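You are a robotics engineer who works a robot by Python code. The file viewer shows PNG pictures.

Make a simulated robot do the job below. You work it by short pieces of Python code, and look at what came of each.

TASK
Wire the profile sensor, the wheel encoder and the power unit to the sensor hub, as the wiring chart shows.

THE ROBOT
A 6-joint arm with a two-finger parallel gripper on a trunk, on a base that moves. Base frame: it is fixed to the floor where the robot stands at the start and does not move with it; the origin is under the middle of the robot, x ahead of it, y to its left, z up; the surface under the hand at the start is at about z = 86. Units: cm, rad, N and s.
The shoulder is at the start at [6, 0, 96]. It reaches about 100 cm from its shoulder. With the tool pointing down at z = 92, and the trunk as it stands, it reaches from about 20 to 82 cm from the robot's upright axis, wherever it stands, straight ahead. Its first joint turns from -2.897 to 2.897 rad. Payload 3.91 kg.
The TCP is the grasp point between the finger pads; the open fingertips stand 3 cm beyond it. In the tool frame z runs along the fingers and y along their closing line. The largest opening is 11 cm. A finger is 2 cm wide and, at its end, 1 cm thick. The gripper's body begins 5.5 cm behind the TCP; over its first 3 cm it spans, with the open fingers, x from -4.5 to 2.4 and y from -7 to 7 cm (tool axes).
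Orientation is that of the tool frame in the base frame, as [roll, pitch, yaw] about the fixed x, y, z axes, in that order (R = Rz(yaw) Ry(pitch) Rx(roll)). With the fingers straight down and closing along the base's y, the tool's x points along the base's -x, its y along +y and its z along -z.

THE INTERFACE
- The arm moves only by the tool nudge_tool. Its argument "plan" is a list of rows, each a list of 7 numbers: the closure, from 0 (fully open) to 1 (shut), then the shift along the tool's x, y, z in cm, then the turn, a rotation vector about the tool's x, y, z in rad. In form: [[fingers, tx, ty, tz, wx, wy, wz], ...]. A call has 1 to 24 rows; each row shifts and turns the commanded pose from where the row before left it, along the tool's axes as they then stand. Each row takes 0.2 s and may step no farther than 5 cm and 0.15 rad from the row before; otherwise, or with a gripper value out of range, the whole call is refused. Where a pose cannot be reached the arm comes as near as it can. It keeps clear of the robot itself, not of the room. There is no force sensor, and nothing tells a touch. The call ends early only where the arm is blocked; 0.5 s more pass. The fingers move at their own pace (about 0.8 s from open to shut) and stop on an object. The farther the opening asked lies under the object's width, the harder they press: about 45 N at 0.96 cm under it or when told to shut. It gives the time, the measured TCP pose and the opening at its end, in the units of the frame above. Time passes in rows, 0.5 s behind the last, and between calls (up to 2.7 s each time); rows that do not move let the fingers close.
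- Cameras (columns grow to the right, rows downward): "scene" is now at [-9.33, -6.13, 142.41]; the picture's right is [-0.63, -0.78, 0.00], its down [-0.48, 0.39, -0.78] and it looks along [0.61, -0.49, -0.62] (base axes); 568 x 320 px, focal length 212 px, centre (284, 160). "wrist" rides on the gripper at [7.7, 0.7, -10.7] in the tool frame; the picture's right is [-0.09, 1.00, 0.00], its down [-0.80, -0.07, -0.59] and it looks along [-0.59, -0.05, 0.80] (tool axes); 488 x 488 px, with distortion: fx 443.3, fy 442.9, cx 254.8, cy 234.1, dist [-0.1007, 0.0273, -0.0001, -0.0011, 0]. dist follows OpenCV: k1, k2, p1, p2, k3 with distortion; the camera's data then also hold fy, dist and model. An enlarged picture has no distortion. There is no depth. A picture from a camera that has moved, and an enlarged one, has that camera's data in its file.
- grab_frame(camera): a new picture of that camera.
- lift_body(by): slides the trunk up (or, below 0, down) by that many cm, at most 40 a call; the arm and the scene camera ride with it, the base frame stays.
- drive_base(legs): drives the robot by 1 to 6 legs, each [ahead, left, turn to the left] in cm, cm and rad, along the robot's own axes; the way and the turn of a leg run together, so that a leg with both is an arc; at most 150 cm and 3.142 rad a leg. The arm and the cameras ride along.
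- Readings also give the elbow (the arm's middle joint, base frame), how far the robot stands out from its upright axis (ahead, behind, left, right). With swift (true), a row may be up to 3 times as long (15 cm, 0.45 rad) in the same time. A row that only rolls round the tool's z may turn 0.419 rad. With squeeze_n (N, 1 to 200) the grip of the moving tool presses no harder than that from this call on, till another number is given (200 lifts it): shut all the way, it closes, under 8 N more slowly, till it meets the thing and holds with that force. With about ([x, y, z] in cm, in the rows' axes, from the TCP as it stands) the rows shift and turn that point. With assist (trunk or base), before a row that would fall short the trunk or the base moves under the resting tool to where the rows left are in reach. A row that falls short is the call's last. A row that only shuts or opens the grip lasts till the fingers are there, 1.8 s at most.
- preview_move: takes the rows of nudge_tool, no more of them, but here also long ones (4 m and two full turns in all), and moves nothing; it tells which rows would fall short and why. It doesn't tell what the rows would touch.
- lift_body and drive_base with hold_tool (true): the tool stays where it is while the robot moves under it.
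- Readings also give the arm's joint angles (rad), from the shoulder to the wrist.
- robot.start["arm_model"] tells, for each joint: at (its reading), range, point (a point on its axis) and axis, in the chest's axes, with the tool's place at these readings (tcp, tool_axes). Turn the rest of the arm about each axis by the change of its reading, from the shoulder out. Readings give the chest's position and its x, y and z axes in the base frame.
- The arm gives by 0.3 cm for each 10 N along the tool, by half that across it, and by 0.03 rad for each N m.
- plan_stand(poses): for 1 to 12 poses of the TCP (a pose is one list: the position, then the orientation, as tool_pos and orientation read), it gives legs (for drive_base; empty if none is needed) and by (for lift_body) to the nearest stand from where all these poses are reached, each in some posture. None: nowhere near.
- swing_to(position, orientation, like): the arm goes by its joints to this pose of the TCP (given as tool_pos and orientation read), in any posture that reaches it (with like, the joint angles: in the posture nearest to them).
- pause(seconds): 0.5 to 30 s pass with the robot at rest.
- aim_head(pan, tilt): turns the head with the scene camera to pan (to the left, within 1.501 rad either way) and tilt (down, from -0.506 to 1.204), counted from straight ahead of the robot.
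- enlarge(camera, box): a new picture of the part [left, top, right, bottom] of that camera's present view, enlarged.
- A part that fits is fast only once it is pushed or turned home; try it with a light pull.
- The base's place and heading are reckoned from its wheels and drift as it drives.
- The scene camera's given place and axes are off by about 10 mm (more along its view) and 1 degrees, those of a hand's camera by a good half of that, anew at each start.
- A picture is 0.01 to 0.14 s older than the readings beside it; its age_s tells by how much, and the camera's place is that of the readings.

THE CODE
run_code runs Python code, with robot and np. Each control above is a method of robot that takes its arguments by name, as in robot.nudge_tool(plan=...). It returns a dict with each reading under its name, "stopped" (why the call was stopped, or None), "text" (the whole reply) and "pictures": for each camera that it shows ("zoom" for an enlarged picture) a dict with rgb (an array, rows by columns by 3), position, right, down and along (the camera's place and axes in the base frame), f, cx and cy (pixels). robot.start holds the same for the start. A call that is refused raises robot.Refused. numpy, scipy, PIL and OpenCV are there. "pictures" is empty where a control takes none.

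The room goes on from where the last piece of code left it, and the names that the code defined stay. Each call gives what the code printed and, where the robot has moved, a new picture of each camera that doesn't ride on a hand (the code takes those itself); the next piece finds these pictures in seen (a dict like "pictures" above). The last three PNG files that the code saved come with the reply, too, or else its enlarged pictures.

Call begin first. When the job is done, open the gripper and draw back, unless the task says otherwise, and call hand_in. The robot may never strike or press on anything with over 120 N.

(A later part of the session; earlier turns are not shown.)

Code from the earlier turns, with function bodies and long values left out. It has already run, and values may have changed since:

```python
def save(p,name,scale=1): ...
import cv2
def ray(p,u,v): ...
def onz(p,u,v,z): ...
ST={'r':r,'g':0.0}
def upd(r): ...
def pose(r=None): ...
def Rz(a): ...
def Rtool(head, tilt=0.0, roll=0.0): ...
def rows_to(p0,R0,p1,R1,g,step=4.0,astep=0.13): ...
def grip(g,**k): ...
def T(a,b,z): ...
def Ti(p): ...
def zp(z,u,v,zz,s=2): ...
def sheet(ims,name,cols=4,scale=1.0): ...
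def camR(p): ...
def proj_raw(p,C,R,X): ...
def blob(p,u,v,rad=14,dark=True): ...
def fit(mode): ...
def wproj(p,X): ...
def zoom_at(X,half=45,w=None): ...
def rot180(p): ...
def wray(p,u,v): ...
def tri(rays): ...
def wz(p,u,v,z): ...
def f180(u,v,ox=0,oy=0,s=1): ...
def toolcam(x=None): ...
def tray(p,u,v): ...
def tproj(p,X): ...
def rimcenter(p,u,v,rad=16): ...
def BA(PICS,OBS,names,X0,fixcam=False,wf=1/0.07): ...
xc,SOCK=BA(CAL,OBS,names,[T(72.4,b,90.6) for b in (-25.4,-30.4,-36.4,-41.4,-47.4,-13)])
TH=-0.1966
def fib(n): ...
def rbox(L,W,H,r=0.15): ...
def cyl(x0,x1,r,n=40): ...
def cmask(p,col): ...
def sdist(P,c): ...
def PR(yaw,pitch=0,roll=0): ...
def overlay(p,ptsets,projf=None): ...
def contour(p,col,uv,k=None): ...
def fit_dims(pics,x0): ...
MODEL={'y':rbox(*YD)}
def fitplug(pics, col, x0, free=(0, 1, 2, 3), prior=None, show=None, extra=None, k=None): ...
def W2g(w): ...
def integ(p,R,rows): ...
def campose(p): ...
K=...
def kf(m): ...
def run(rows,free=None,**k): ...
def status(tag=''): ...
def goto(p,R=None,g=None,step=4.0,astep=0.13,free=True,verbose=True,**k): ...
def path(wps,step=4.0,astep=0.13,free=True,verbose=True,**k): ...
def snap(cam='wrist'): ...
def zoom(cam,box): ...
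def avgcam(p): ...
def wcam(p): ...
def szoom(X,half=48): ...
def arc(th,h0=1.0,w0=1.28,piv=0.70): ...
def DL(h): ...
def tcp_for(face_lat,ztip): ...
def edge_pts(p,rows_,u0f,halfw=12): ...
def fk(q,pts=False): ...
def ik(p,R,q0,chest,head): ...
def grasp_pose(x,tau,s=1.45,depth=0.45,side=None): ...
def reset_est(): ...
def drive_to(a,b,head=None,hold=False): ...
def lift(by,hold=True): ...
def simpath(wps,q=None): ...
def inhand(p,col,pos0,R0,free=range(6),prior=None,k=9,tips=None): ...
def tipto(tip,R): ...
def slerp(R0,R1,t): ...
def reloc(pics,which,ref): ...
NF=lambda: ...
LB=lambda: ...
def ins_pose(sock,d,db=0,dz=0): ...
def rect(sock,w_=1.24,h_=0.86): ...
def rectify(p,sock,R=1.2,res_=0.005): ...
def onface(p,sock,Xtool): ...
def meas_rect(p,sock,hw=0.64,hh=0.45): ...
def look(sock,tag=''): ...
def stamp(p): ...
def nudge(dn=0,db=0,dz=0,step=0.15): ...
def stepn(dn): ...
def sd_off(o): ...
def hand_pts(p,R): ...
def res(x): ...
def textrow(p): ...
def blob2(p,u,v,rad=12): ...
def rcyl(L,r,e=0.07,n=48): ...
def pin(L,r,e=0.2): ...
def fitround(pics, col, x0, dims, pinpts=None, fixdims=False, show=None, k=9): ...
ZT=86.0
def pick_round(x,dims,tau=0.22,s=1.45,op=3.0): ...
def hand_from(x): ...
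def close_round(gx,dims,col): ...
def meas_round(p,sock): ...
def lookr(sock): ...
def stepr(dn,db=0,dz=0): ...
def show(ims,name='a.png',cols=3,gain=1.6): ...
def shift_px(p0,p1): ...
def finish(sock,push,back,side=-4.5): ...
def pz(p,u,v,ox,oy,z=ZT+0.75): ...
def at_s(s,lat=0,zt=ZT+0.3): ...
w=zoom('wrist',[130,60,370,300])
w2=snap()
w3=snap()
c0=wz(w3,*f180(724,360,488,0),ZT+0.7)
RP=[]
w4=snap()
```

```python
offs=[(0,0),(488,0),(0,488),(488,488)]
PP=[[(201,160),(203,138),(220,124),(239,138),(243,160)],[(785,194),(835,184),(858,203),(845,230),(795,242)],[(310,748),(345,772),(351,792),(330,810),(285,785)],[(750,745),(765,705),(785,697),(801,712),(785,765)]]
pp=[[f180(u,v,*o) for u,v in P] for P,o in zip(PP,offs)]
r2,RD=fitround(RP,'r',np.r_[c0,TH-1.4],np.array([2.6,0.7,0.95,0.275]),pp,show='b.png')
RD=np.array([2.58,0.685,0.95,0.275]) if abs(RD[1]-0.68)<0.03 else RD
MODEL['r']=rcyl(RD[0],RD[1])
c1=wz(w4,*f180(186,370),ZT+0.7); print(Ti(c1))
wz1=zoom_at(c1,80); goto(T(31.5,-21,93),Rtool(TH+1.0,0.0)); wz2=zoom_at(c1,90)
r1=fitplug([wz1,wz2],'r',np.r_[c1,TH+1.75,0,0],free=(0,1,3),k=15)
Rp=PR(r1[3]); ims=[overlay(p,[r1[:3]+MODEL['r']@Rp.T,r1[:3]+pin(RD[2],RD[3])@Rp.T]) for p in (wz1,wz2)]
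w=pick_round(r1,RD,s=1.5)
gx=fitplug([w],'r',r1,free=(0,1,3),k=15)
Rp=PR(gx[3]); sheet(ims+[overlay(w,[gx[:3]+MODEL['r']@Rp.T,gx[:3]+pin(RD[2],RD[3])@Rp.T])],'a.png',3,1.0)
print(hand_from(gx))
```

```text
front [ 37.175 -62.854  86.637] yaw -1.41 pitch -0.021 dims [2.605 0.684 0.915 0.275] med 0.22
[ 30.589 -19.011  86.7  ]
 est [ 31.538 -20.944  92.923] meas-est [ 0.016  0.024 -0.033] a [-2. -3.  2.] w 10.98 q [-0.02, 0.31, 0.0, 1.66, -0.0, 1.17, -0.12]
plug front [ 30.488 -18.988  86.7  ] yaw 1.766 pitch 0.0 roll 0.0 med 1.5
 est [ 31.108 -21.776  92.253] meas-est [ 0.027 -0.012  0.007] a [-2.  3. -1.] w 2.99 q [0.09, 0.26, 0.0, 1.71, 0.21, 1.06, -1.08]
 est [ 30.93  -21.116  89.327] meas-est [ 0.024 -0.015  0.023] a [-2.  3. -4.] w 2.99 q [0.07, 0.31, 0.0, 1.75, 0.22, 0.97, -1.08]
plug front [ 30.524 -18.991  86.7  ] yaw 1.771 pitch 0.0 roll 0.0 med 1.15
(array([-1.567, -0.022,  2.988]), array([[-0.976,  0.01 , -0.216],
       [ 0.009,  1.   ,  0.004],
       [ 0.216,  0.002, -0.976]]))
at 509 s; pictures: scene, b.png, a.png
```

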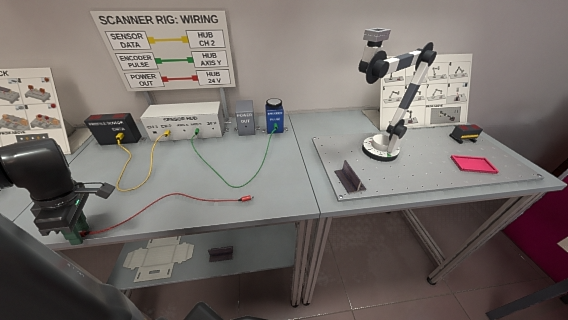

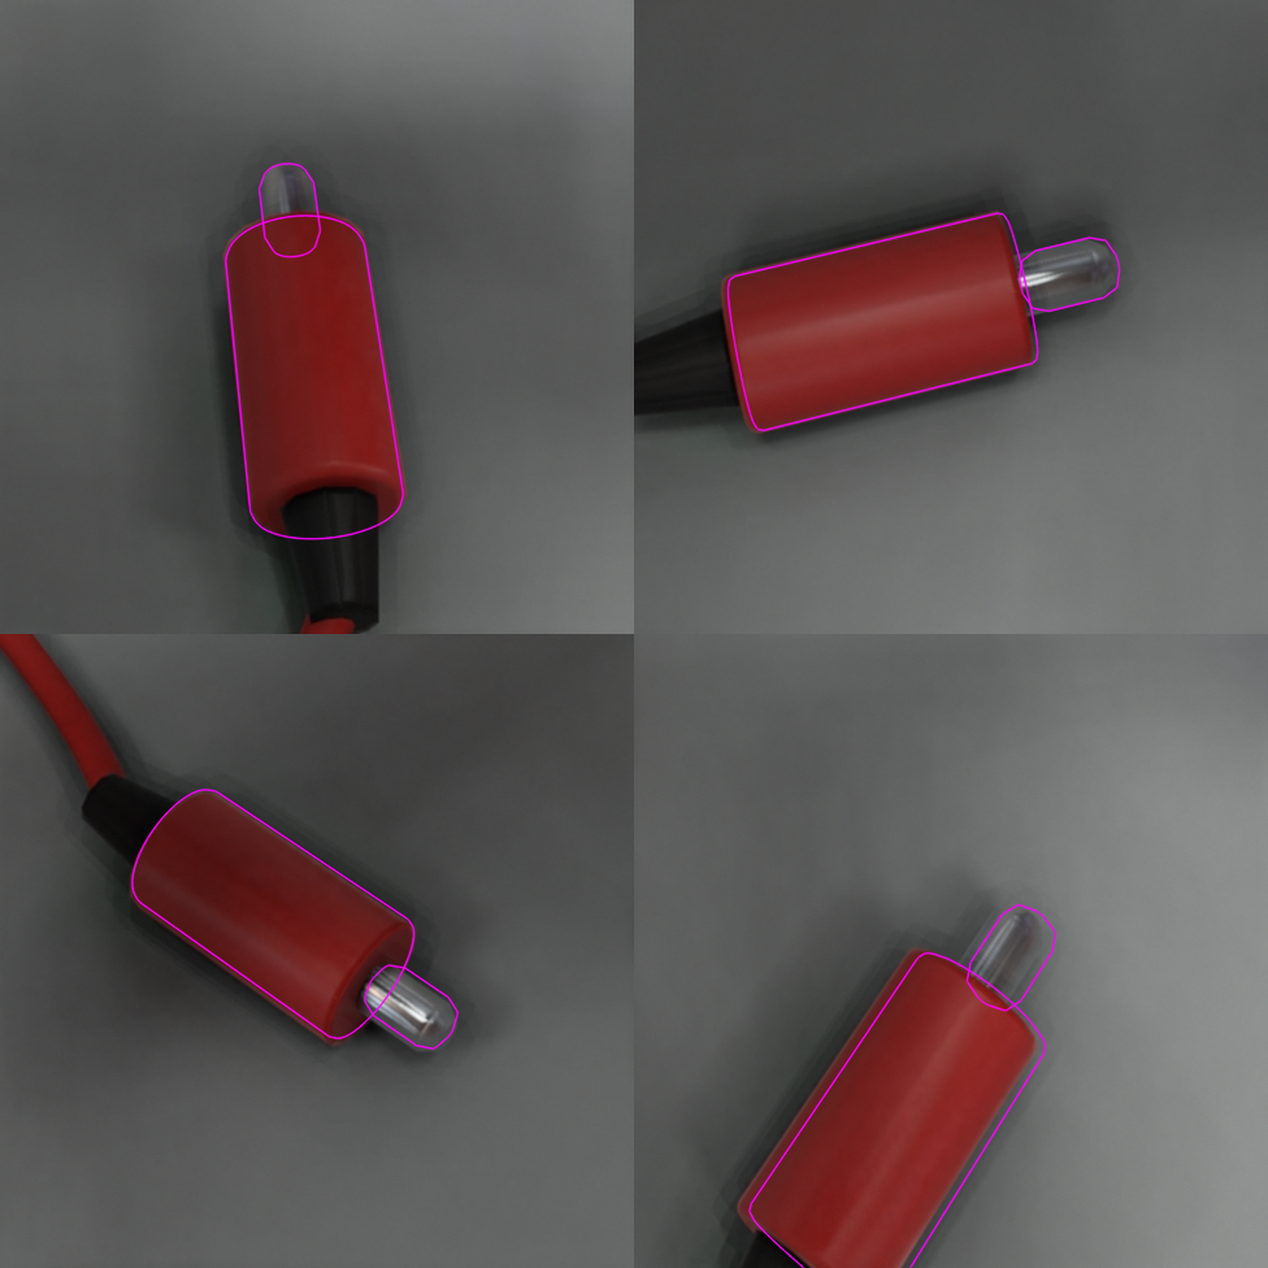

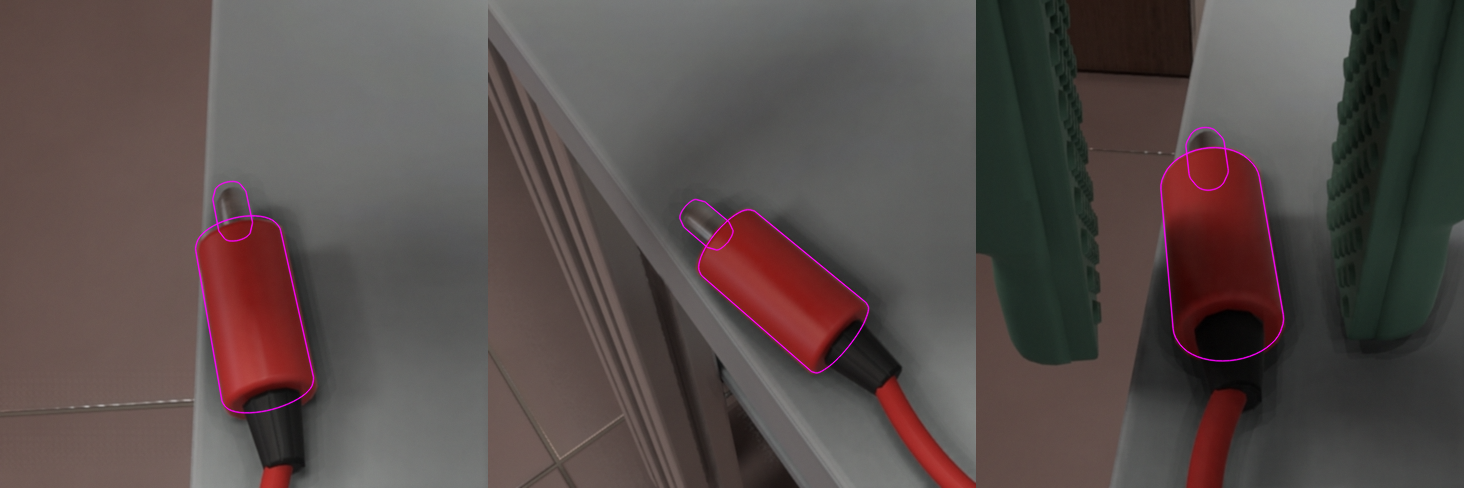

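```python
Ph,Rh=close_round(gx,RD,'r')
Rh=np.array([[-np.cos(.218),0,-np.sin(.218)],[0,1,0],[np.sin(.218),0,-np.cos(.218)]])
Et=Ph+Rh@[0.93,0,-0.02]; TAU=0.225; EZ=0.0; print(Et)
path([tipto(T(44,-25,92.5),Rtool(TH+1.2,0.22)),tipto(T(56,-36,93.5),Rtool(TH+0.6,0.22)),tipto(T(62,-48,92.5),Rtool(TH+0.1,0.22))],step=2.5,astep=0.1)
goto(*ins_pose('v',-3.0),step=2)
BOXR=[200,165,300,265]; RR=(0.31,0.33,0.35)
ims=[]
for d in (-1.2,-0.7):
    goto(*ins_pose('v',d),step=0.7); w=lookr('v'); ims+=[np.clip(rot180(w)*1.3,0,255).astype(np.uint8),w['rect']]
sheet(ims,'b.png',2,1.0)
w=snap(); show([w],'c.png',1,1.2)
```

```text
width 1.34
width 1.26
 est [ 30.861 -21.089  93.326] meas-est [-0.101  0.063  0.074] a [-1. -0. -4.] w 1.26 q [0.07, 0.25, 0.0, 1.7, 0.2, 1.08, -1.05]
[-2.47   0.     3.209]
 est [ 61.435 -48.194  95.357] meas-est [ 0.033 -0.049 -0.027] a [ 2. -3. -0.] w 1.26 q [0.77, 0.62, 0.0, 1.15, 0.0, 1.14, 0.0]
 est [ 65.528 -49.009  93.074] meas-est [-0.002  0.045  0.026] a [-1. -3.  3.] w 1.26 q [0.78, 0.73, 0.0, 1.04, -0.02, 1.14, 0.09]
 est [ 67.357 -49.017  93.064] meas-est [0.038 0.089 0.036] a [-1. -3.  3.] w 1.26 q [0.78, 0.77, 0.0, 0.97, -0.02, 1.18, 0.09]
tip est (d,b,z) [-1.182  0.073  0.026] | socket seen b -0.017 z 0.035 r 0.333 | defl [0.01  0.044 0.015]
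 est [ 67.825 -49.037  93.064] meas-est [-0.016  0.131  0.076] a [-1. -3.  3.] w 1.26 q [0.78, 0.78, 0.0, 0.95, -0.02, 1.18, 0.09]
tip est (d,b,z) [-0.719  0.06   0.03 ] | socket seen b -0.003 z 0.071 r 0.333 | defl [-0.034  0.066  0.036]
at 521 s; pictures: scene, a.png, b.png, c.png
```

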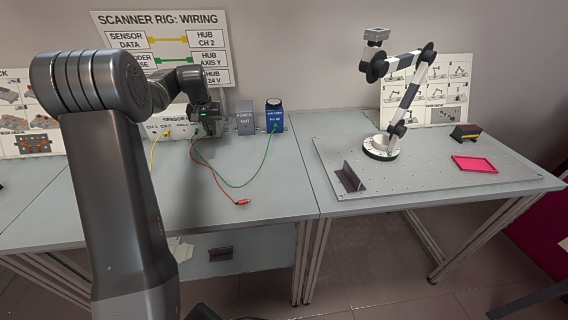

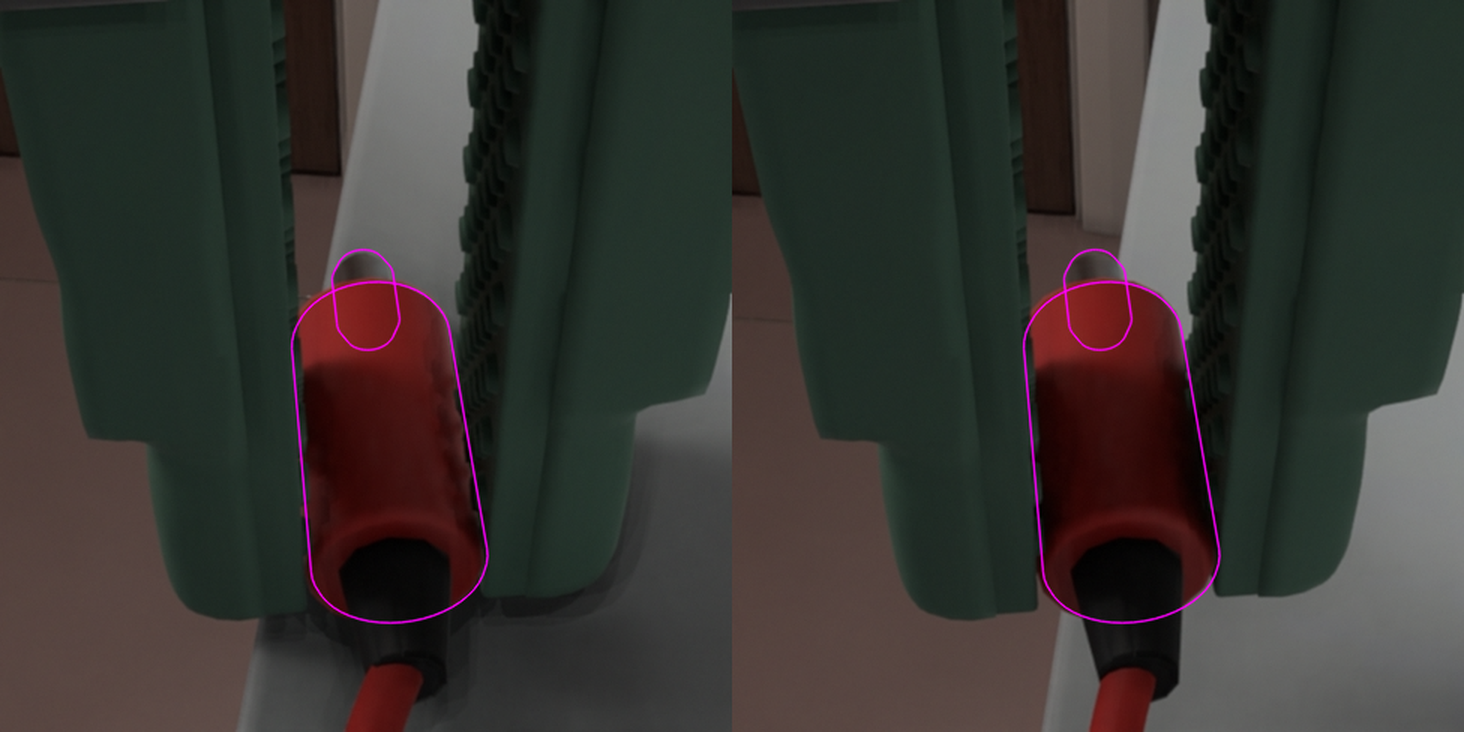

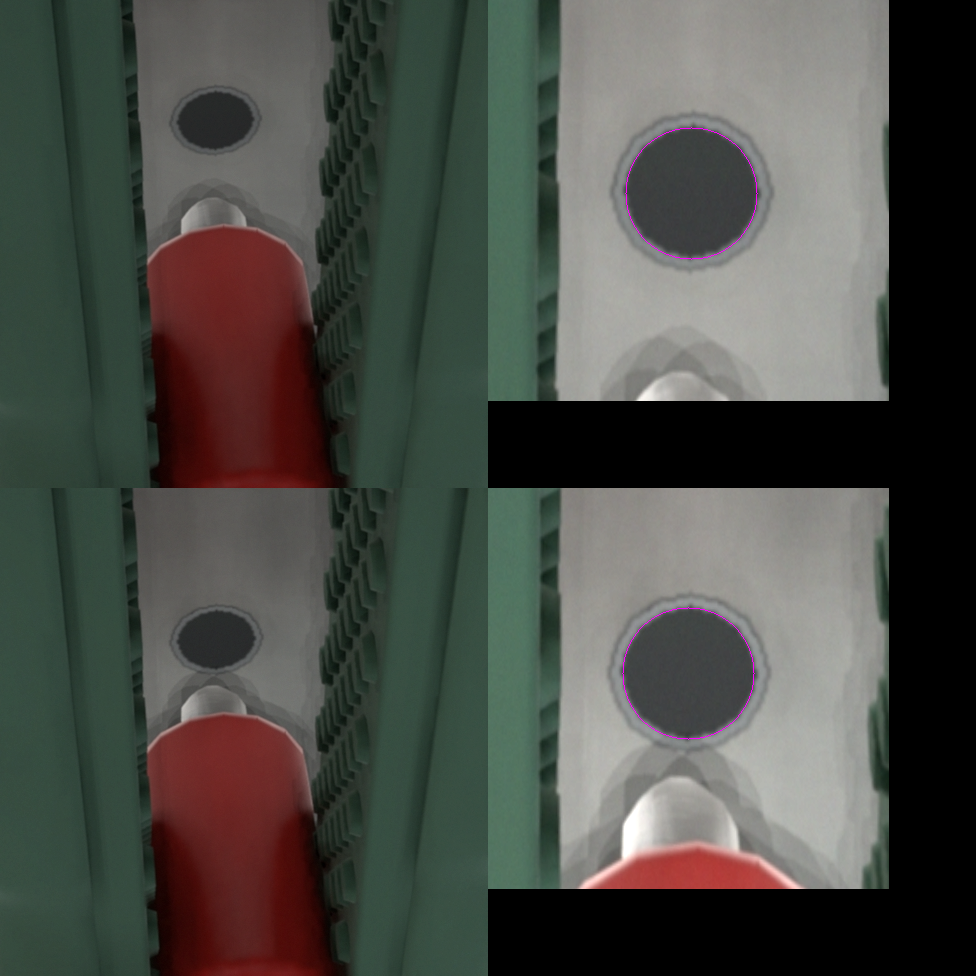

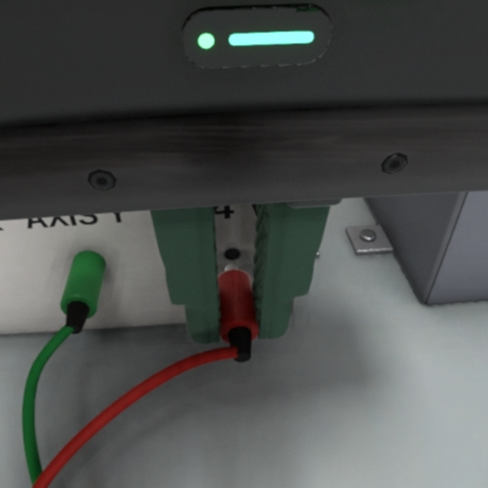

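```python
def shift_px(p0,p1):
    A=rot180(p0).astype(np.float32).mean(2)[25:150,160:305]; B=rot180(p1).astype(np.float32).mean(2)[0:190,145:320]
    M=cv2.matchTemplate(B,A,cv2.TM_CCOEFF_NORMED); _,_,_,(x,y)=cv2.minMaxLoc(M)
    if 0<y<M.shape[0]-1: y=y+0.5*(M[y-1,x]-M[y+1,x])/(M[y-1,x]-2*M[y,x]+M[y+1,x])
    return round(float(y)-25,1)
CUR='v'
nudge(0.25,-0.075,0.03); w=lookr('v'); ims=[w]
for dn in (0.3,0.25,0.25,0.2,0.2,0.2,0.2,0.2,0.2,0.2):
    w=stepr(dn); print('   moved px',shift_px(ims[-1],w)); ims.append(w)
    if Ti(w['defl'])[0]<-0.5: break
show(ims,cols=4,gain=1.4)
```

```text
tip est (d,b,z) [-0.468 -0.014  0.062] | socket seen b 0.035 z 0.045 r 0.333 | defl [ 0.035 -0.046 -0.023]
cmd depth -0.17 defl [-0.049  0.102 -0.052] rot [ 0. -2.  4.]
   moved px 16.8
cmd depth 0.08 defl [-0.036  0.024 -0.054] rot [ 0. -1.  3.]
   moved px 11.4
cmd depth 0.33 defl [-0.168 -0.046 -0.125] rot [-0.  1.  3.]
   moved px 13.0
cmd depth 0.53 defl [-0.231 -0.091  0.024] rot [0. 3. 3.]
   moved px 11.6
cmd depth 0.73 defl [-0.31   0.01  -0.078] rot [3. 8. 6.]
   moved px 8.5
cmd depth 0.93 defl [-0.384  0.054  0.069] rot [3. 9. 6.]
   moved px 8.6
cmd depth 1.13 defl [-0.287  0.062 -0.088] rot [4. 8. 6.]
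   moved px 24.4
cmd depth 1.33 defl [-0.311 -0.021  0.081] rot [ 3. 10.  6.]
   moved px 10.3
cmd depth 1.53 defl [-0.53   0.012  0.079] rot [ 5. 17.  5.]
   moved px 1.9
at 528 s; pictures: scene, a.png
```

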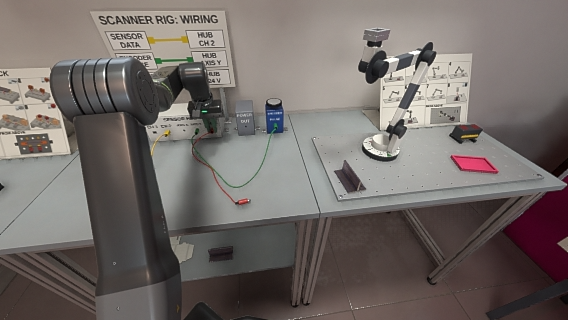

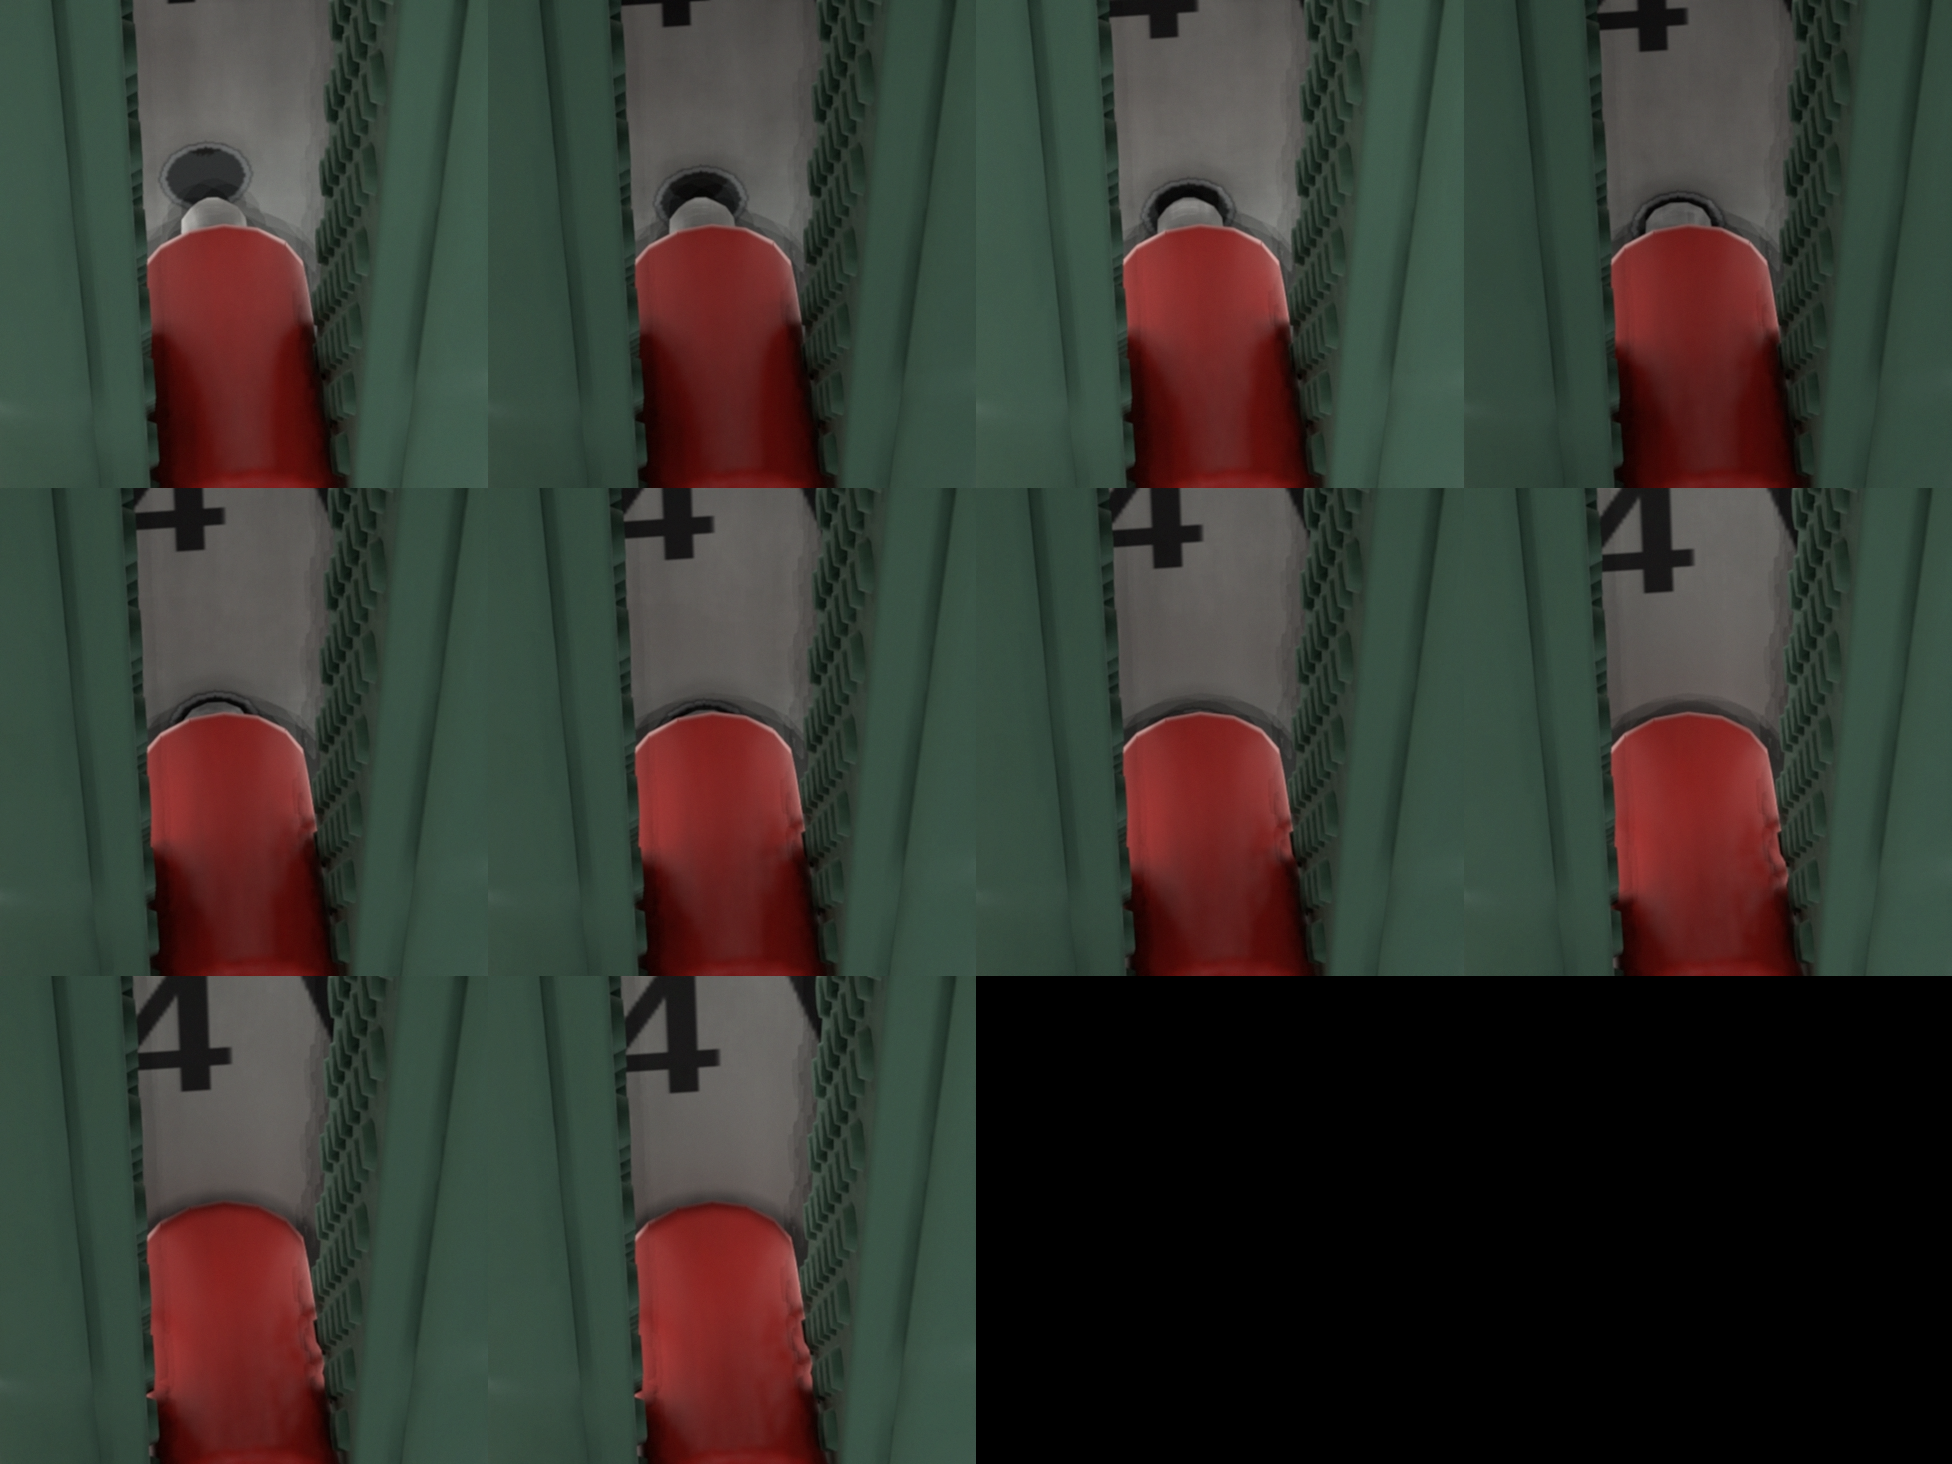

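```python
ref=ims[-1]
for dn in (0.1,-0.4,-0.22,-0.12): w=stepr(dn); print('   shift px',shift_px(ref,w))
sp=shift_px(ref,w)
if sp>-6:
    finish('v',0.6,0.42,-4.5)
    path([(T(50,-58,101),Rtool(TH-0.3,0.1)),(T(37,-60,96),Rtool(TH-1.3,0.1))]); w3=snap(); show([w3],'b.png',1,1.2)
```

```text
cmd depth 1.63 defl [-0.628  0.015  0.078] rot [ 4. 18.  4.]
   shift px 0.3
cmd depth 1.23 defl [-0.209 -0.083  0.067] rot [ 2. 12.  4.]
   shift px -0.8
cmd depth 1.01 defl [-0.034 -0.021  0.041] rot [2. 6. 3.]
   shift px -1.8
cmd depth 0.89 defl [ 0.08  -0.03  -0.033] rot [1. 3. 2.]
   shift px -3.1
cmd depth 1.49 defl [-0.446 -0.073  0.099] rot [ 1. 14.  4.]
cmd depth 1.07 defl [-0.085 -0.079  0.069] rot [2. 6. 2.]
width 3.05
 est [ 68.18 -49.13  96.98] meas-est [-0.018 -0.013 -0.01 ] a [2. 5. 2.] w 3.05 q [0.78, 0.77, 0.0, 0.85, -0.02, 1.3, 0.08]
 est [ 63.547 -53.636  97.545] meas-est [ 0.016 -0.011  0.015] a [ 3. -1. -1.] w 3.05 q [0.9, 0.69, 0.0, 0.95, 0.12, 1.34, -0.65]
width 10.99
 est [ 36.995 -60.075  95.904] meas-est [-0.002 -0.027 -0.034] a [ 2.  4. -1.] w 10.99 q [0.98, 0.2, 0.0, 1.71, -0.1, 1.19, 1.22]
at 541 s; pictures: scene, a.png, b.png
```

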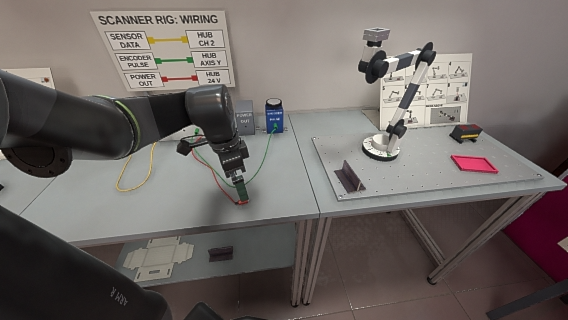

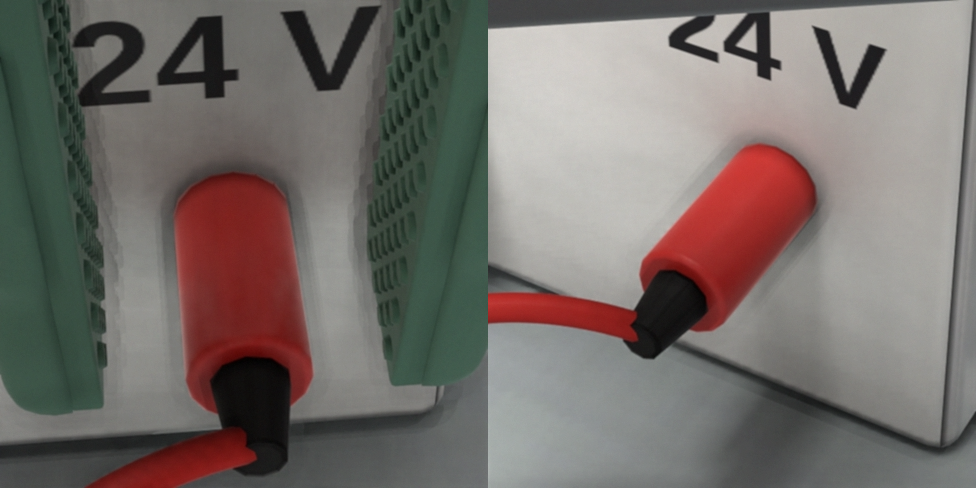

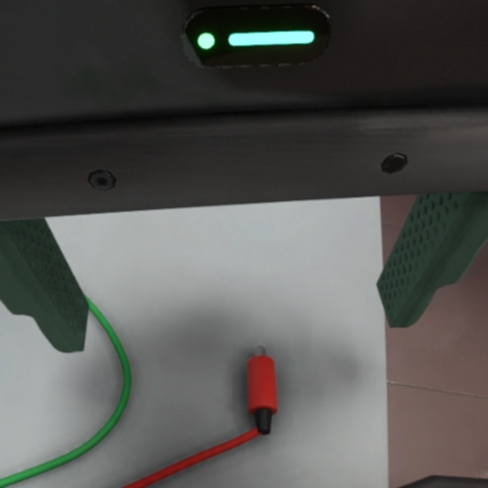

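```python
c1=wz(w3,*f180(261,361),ZT+0.7); print(Ti(c1))
wz1=zoom_at(c1,80); goto(T(36.5,-61.5,93),Rtool(TH-0.7,0.0)); wz2=zoom_at(c1,90)
r2=fitplug([wz1,wz2],'r',np.r_[c1,TH-1.35,0,0],free=(0,1,3),k=15)
Rp=PR(r2[3]); ims=[overlay(p,[r2[:3]+MODEL['r']@Rp.T,r2[:3]+pin(RD[2],RD[3])@Rp.T]) for p in (wz1,wz2)]
w=pick_round(r2,RD,s=1.45)
gx=fitplug([w],'r',r2,free=(0,1,3),k=15)
Rp=PR(gx[3]); sheet(ims+[overlay(w,[gx[:3]+MODEL['r']@Rp.T,gx[:3]+pin(RD[2],RD[3])@Rp.T])],'a.png',3,1.0)
print(hand_from(gx))
```

```text
[ 36.113 -62.058  86.7  ]
 est [ 36.558 -61.441  92.879] meas-est [ 0.024  0.024 -0.049] a [-1. -1. -3.] w 10.99 q [1.07, 0.26, 0.0, 1.72, -0.0, 1.16, 0.5]
plug front [ 36.12  -62.031  86.7  ] yaw -1.382 pitch 0.0 roll 0.0 med 1.87
 est [ 35.578 -59.272  92.333] meas-est [-0.009  0.018  0.037] a [-0. -2. -1.] w 2.99 q [0.89, 0.2, 0.0, 1.87, -0.25, 1.03, 1.48]
 est [ 35.712 -59.958  89.279] meas-est [-0.014  0.006 -0.029] a [ 2. -0.  0.] w 2.99 q [0.92, 0.26, 0.0, 1.91, -0.26, 0.93, 1.48]
plug front [ 36.086 -62.013  86.7  ] yaw -1.39 pitch 0.0 roll 0.0 med 1.38
(array([-1.496,  0.021,  2.982]), array([[-0.976, -0.008, -0.216],
       [-0.009,  1.   ,  0.001],
       [ 0.216,  0.002, -0.976]]))
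at 545 s; pictures: scene, a.png
```

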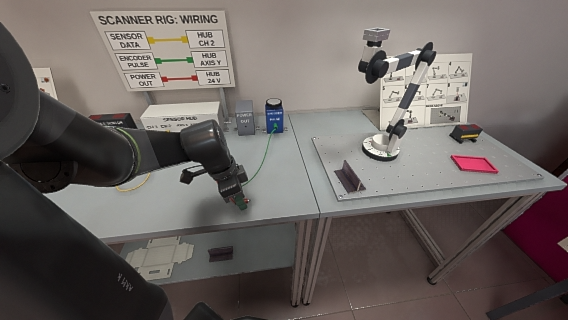

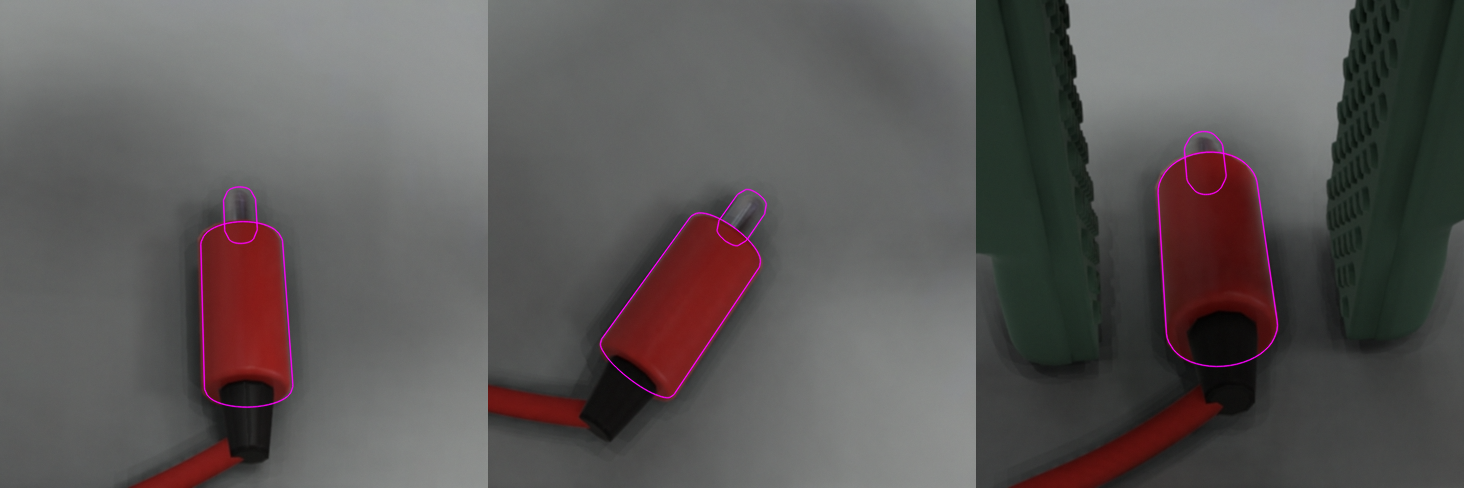

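```python
Ph,Rh=close_round(gx,RD,'r')
Rh=np.array([[-np.cos(.218),0,-np.sin(.218)],[0,1,0],[np.sin(.218),0,-np.cos(.218)]])
Et=Ph+Rh@[0.93,0,-0.02]; TAU=0.225; EZ=0.0; print(Et)
path([tipto(T(43,-66,92),Rtool(TH-1.0,0.22)),tipto(T(53,-66,92.5),Rtool(TH-0.45,0.22)),tipto(T(62,-63,92),Rtool(TH,0.22))],step=2.5,astep=0.1)
goto(*ins_pose('p',-3.0),step=2)
ims=[]
for d in (-1.2,-0.7):
    goto(*ins_pose('p',d),step=0.7); w=lookr('p'); ims+=[np.clip(rot180(w)*1.3,0,255).astype(np.uint8),w['rect']]
sheet(ims,'b.png',2,1.0)
w=snap(); show([w],'c.png',1,1.2)
```

```text
width 1.3
width 1.26
 est [ 35.683 -59.966  93.339] meas-est [ 0.023 -0.025  0.081] a [-0.  1.  1.] w 1.26 q [0.92, 0.2, 0.0, 1.84, -0.25, 1.06, 1.45]
[-2.399  0.     3.203]
 est [ 61.312 -63.044  94.828] meas-est [-0.013 -0.017 -0.038] a [-1. -3.  1.] w 1.26 q [1.02, 0.67, 0.0, 1.08, 0.04, 1.18, -0.17]
 est [ 65.561 -62.057  93.135] meas-est [0.04  0.026 0.065] a [-3.  1. -4.] w 1.26 q [1.0, 0.77, 0.0, 0.96, 0.03, 1.19, -0.13]
 est [ 67.317 -62.097  93.085] meas-est [-0.    -0.     0.035] a [-3.  1. -4.] w 1.26 q [0.99, 0.81, 0.0, 0.89, 0.02, 1.22, -0.12]
tip est (d,b,z) [-1.205 -0.006  0.003] | socket seen b 0.045 z -0.011 r 0.334 | defl [-0.003  0.01   0.003]
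 est [ 67.828 -62.092  93.024] meas-est [ 0.034  0.022 -0.114] a [-3.  1. -4.] w 1.26 q [0.99, 0.82, 0.0, 0.87, 0.02, 1.23, -0.12]
tip est (d,b,z) [-0.704 -0.019 -0.047] | socket seen b 0.062 z 0.045 r 0.334 | defl [-0.005  0.    -0.068]
at 557 s; pictures: scene, a.png, b.png, c.png
```

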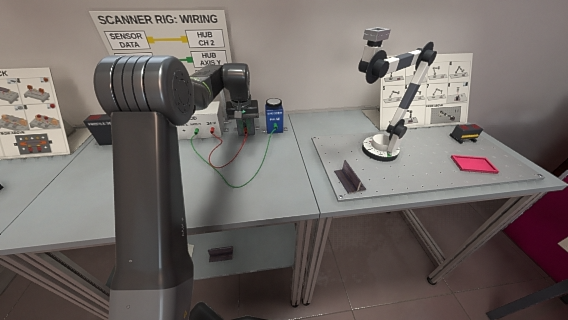

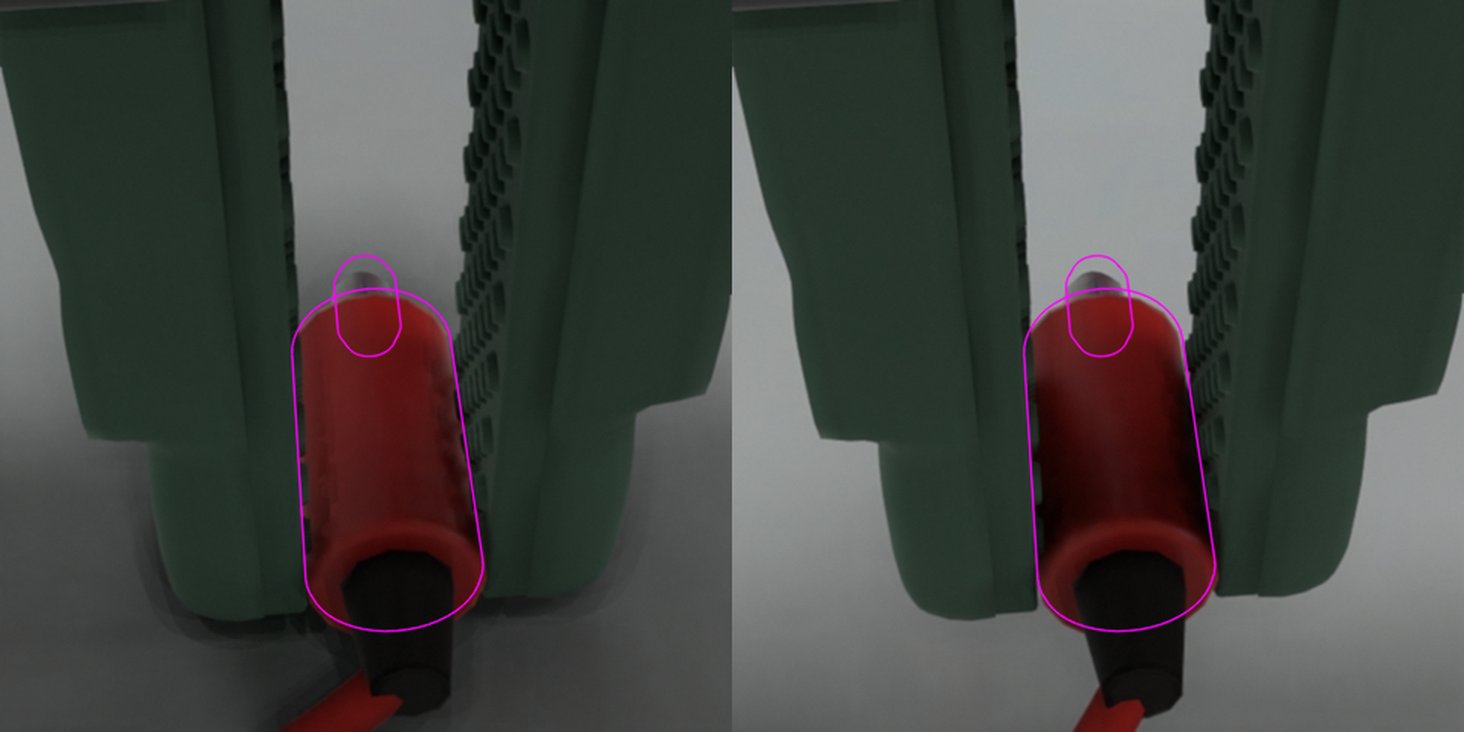

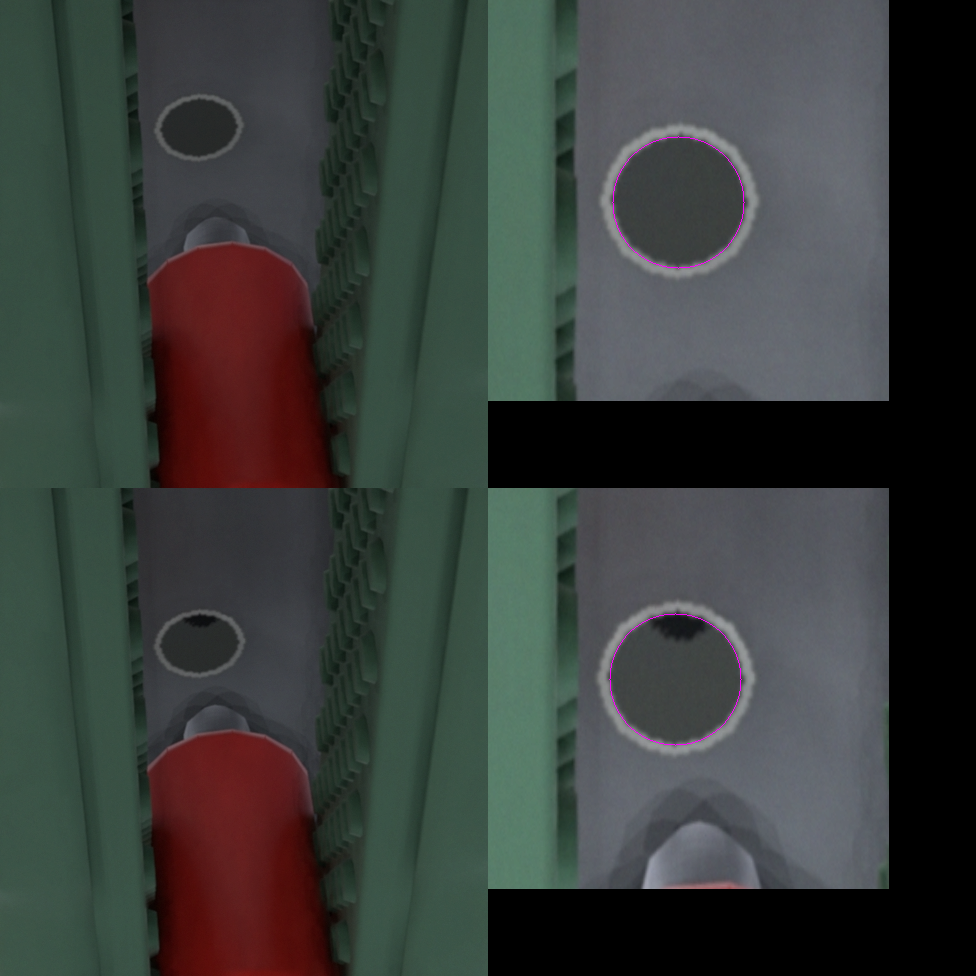

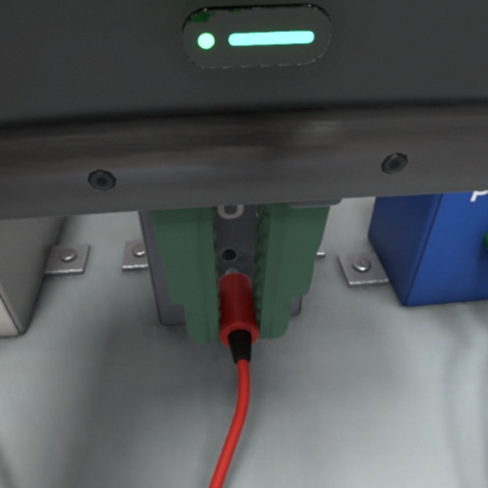

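```python
Et=Et+Rh@[-0.02,-0.015,-0.11]; TAU=0.25
goto(*ins_pose('p',-0.8,0.05,0.02),step=0.5); w=lookr('p')
X=w['tp']+w['tR']@Et-SOCK['p']; b,z,r_,im=meas_round(w,'p')
nudge(0.3,b-X@LB(),z-X[2]); w2=lookr('p')
sheet([np.clip(rot180(w)*1.5,0,255).astype(np.uint8),w['rect'],np.clip(rot180(w2)*1.5,0,255).astype(np.uint8),w2['rect']],'a.png',2)
```

```text
est [ 67.674 -62.033  93.147] meas-est [0.017 0.001 0.123] a [ 0. -3.  5.] w 1.26 q [0.99, 0.81, 0.0, 0.89, 0.04, 1.19, -0.14]
tip est (d,b,z) [-0.788  0.076  0.064] | socket seen b 0.037 z -0.059 r 0.333 | defl [0.007 0.001 0.066]
tip est (d,b,z) [-0.493  0.038 -0.065] | socket seen b 0.048 z 0.006 r 0.333 | defl [ 0.017 -0.078 -0.025]
at 559 s; pictures: scene, a.png
```

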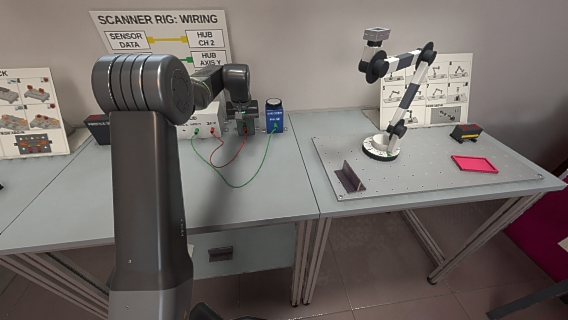

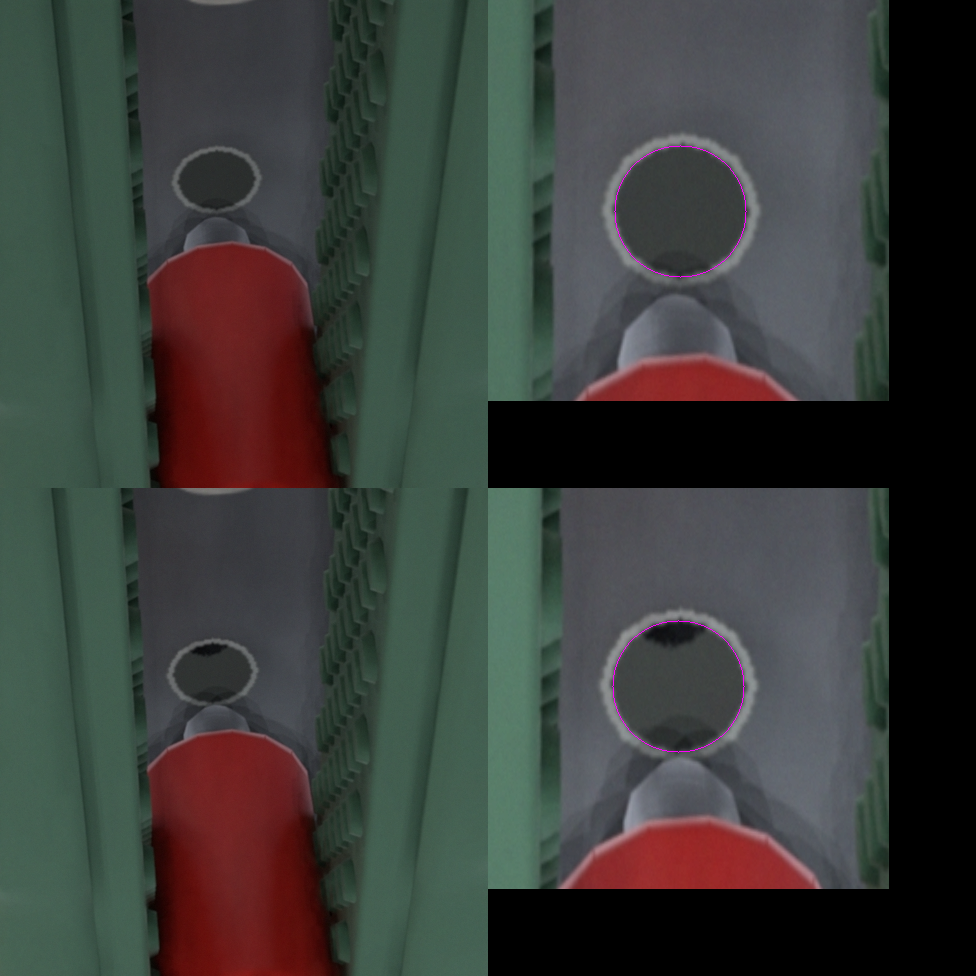

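```python
import inspect
CUR='p'
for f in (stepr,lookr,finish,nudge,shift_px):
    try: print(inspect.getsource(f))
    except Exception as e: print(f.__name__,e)
nudge(0,0.005,0.05)
r=lookr('p')
print(type(r))
```

```text
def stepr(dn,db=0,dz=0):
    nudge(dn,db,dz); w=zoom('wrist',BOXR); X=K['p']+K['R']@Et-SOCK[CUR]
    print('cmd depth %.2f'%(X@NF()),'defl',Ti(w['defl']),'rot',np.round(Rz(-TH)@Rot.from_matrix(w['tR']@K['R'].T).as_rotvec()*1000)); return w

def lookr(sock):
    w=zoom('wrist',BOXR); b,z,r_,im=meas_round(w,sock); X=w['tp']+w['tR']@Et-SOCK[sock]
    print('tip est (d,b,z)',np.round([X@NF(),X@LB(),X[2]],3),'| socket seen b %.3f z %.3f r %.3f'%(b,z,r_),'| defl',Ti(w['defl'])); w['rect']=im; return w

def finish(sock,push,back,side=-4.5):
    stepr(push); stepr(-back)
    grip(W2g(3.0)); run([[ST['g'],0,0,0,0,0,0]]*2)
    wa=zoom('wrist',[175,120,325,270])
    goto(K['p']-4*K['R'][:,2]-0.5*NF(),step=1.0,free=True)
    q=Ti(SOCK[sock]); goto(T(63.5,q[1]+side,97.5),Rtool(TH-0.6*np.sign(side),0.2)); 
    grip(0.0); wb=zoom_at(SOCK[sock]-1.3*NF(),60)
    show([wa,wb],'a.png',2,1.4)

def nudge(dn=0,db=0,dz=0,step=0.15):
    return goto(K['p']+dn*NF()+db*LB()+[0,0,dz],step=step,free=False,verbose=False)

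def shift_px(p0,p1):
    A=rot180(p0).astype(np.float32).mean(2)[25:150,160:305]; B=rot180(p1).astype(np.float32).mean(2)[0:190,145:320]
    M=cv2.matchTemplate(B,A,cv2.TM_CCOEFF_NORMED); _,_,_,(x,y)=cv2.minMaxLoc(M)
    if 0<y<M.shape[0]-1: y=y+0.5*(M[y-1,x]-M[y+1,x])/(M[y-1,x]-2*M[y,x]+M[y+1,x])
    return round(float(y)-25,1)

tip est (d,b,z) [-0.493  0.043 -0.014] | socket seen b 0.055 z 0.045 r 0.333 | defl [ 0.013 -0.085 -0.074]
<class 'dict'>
at 559 s; pictures: scene, 978_zoom.png
```

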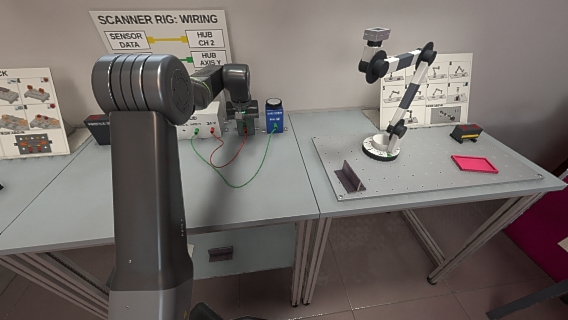

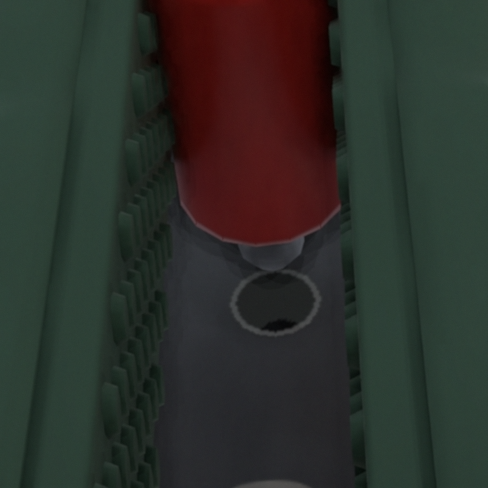

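```python
nudge(0,0.005,0.03)
prev=lookr('p'); pics=[prev]
for dn in (0.3,0.25,0.25,0.2,0.2):
    w=stepr(dn); print('  shift',shift_px(prev,w)); prev=w; pics.append(w)
    if Ti(w['defl'])[0]<-0.5: break
show(pics,'a.png',3,1.6)
```

```text
tip est (d,b,z) [-0.495  0.045  0.014] | socket seen b 0.057 z -0.029 r 0.333 | defl [ 0.116 -0.108 -0.056]
cmd depth -0.19 defl [-0.005 -0.064 -0.049] rot [ 3. -0.  5.]
  shift 16.3
cmd depth 0.06 defl [ 0.069 -0.014  0.035] rot [2. 2. 5.]
  shift 17.1
cmd depth 0.31 defl [-0.135 -0.051 -0.11 ] rot [3. 3. 5.]
  shift 10.5
cmd depth 0.51 defl [-0.196 -0.124 -0.013] rot [2. 8. 5.]
  shift 8.6
cmd depth 0.71 defl [-0.215  0.024  0.003] rot [3. 9. 6.]
  shift 13.4
at 563 s; pictures: scene, a.png
```

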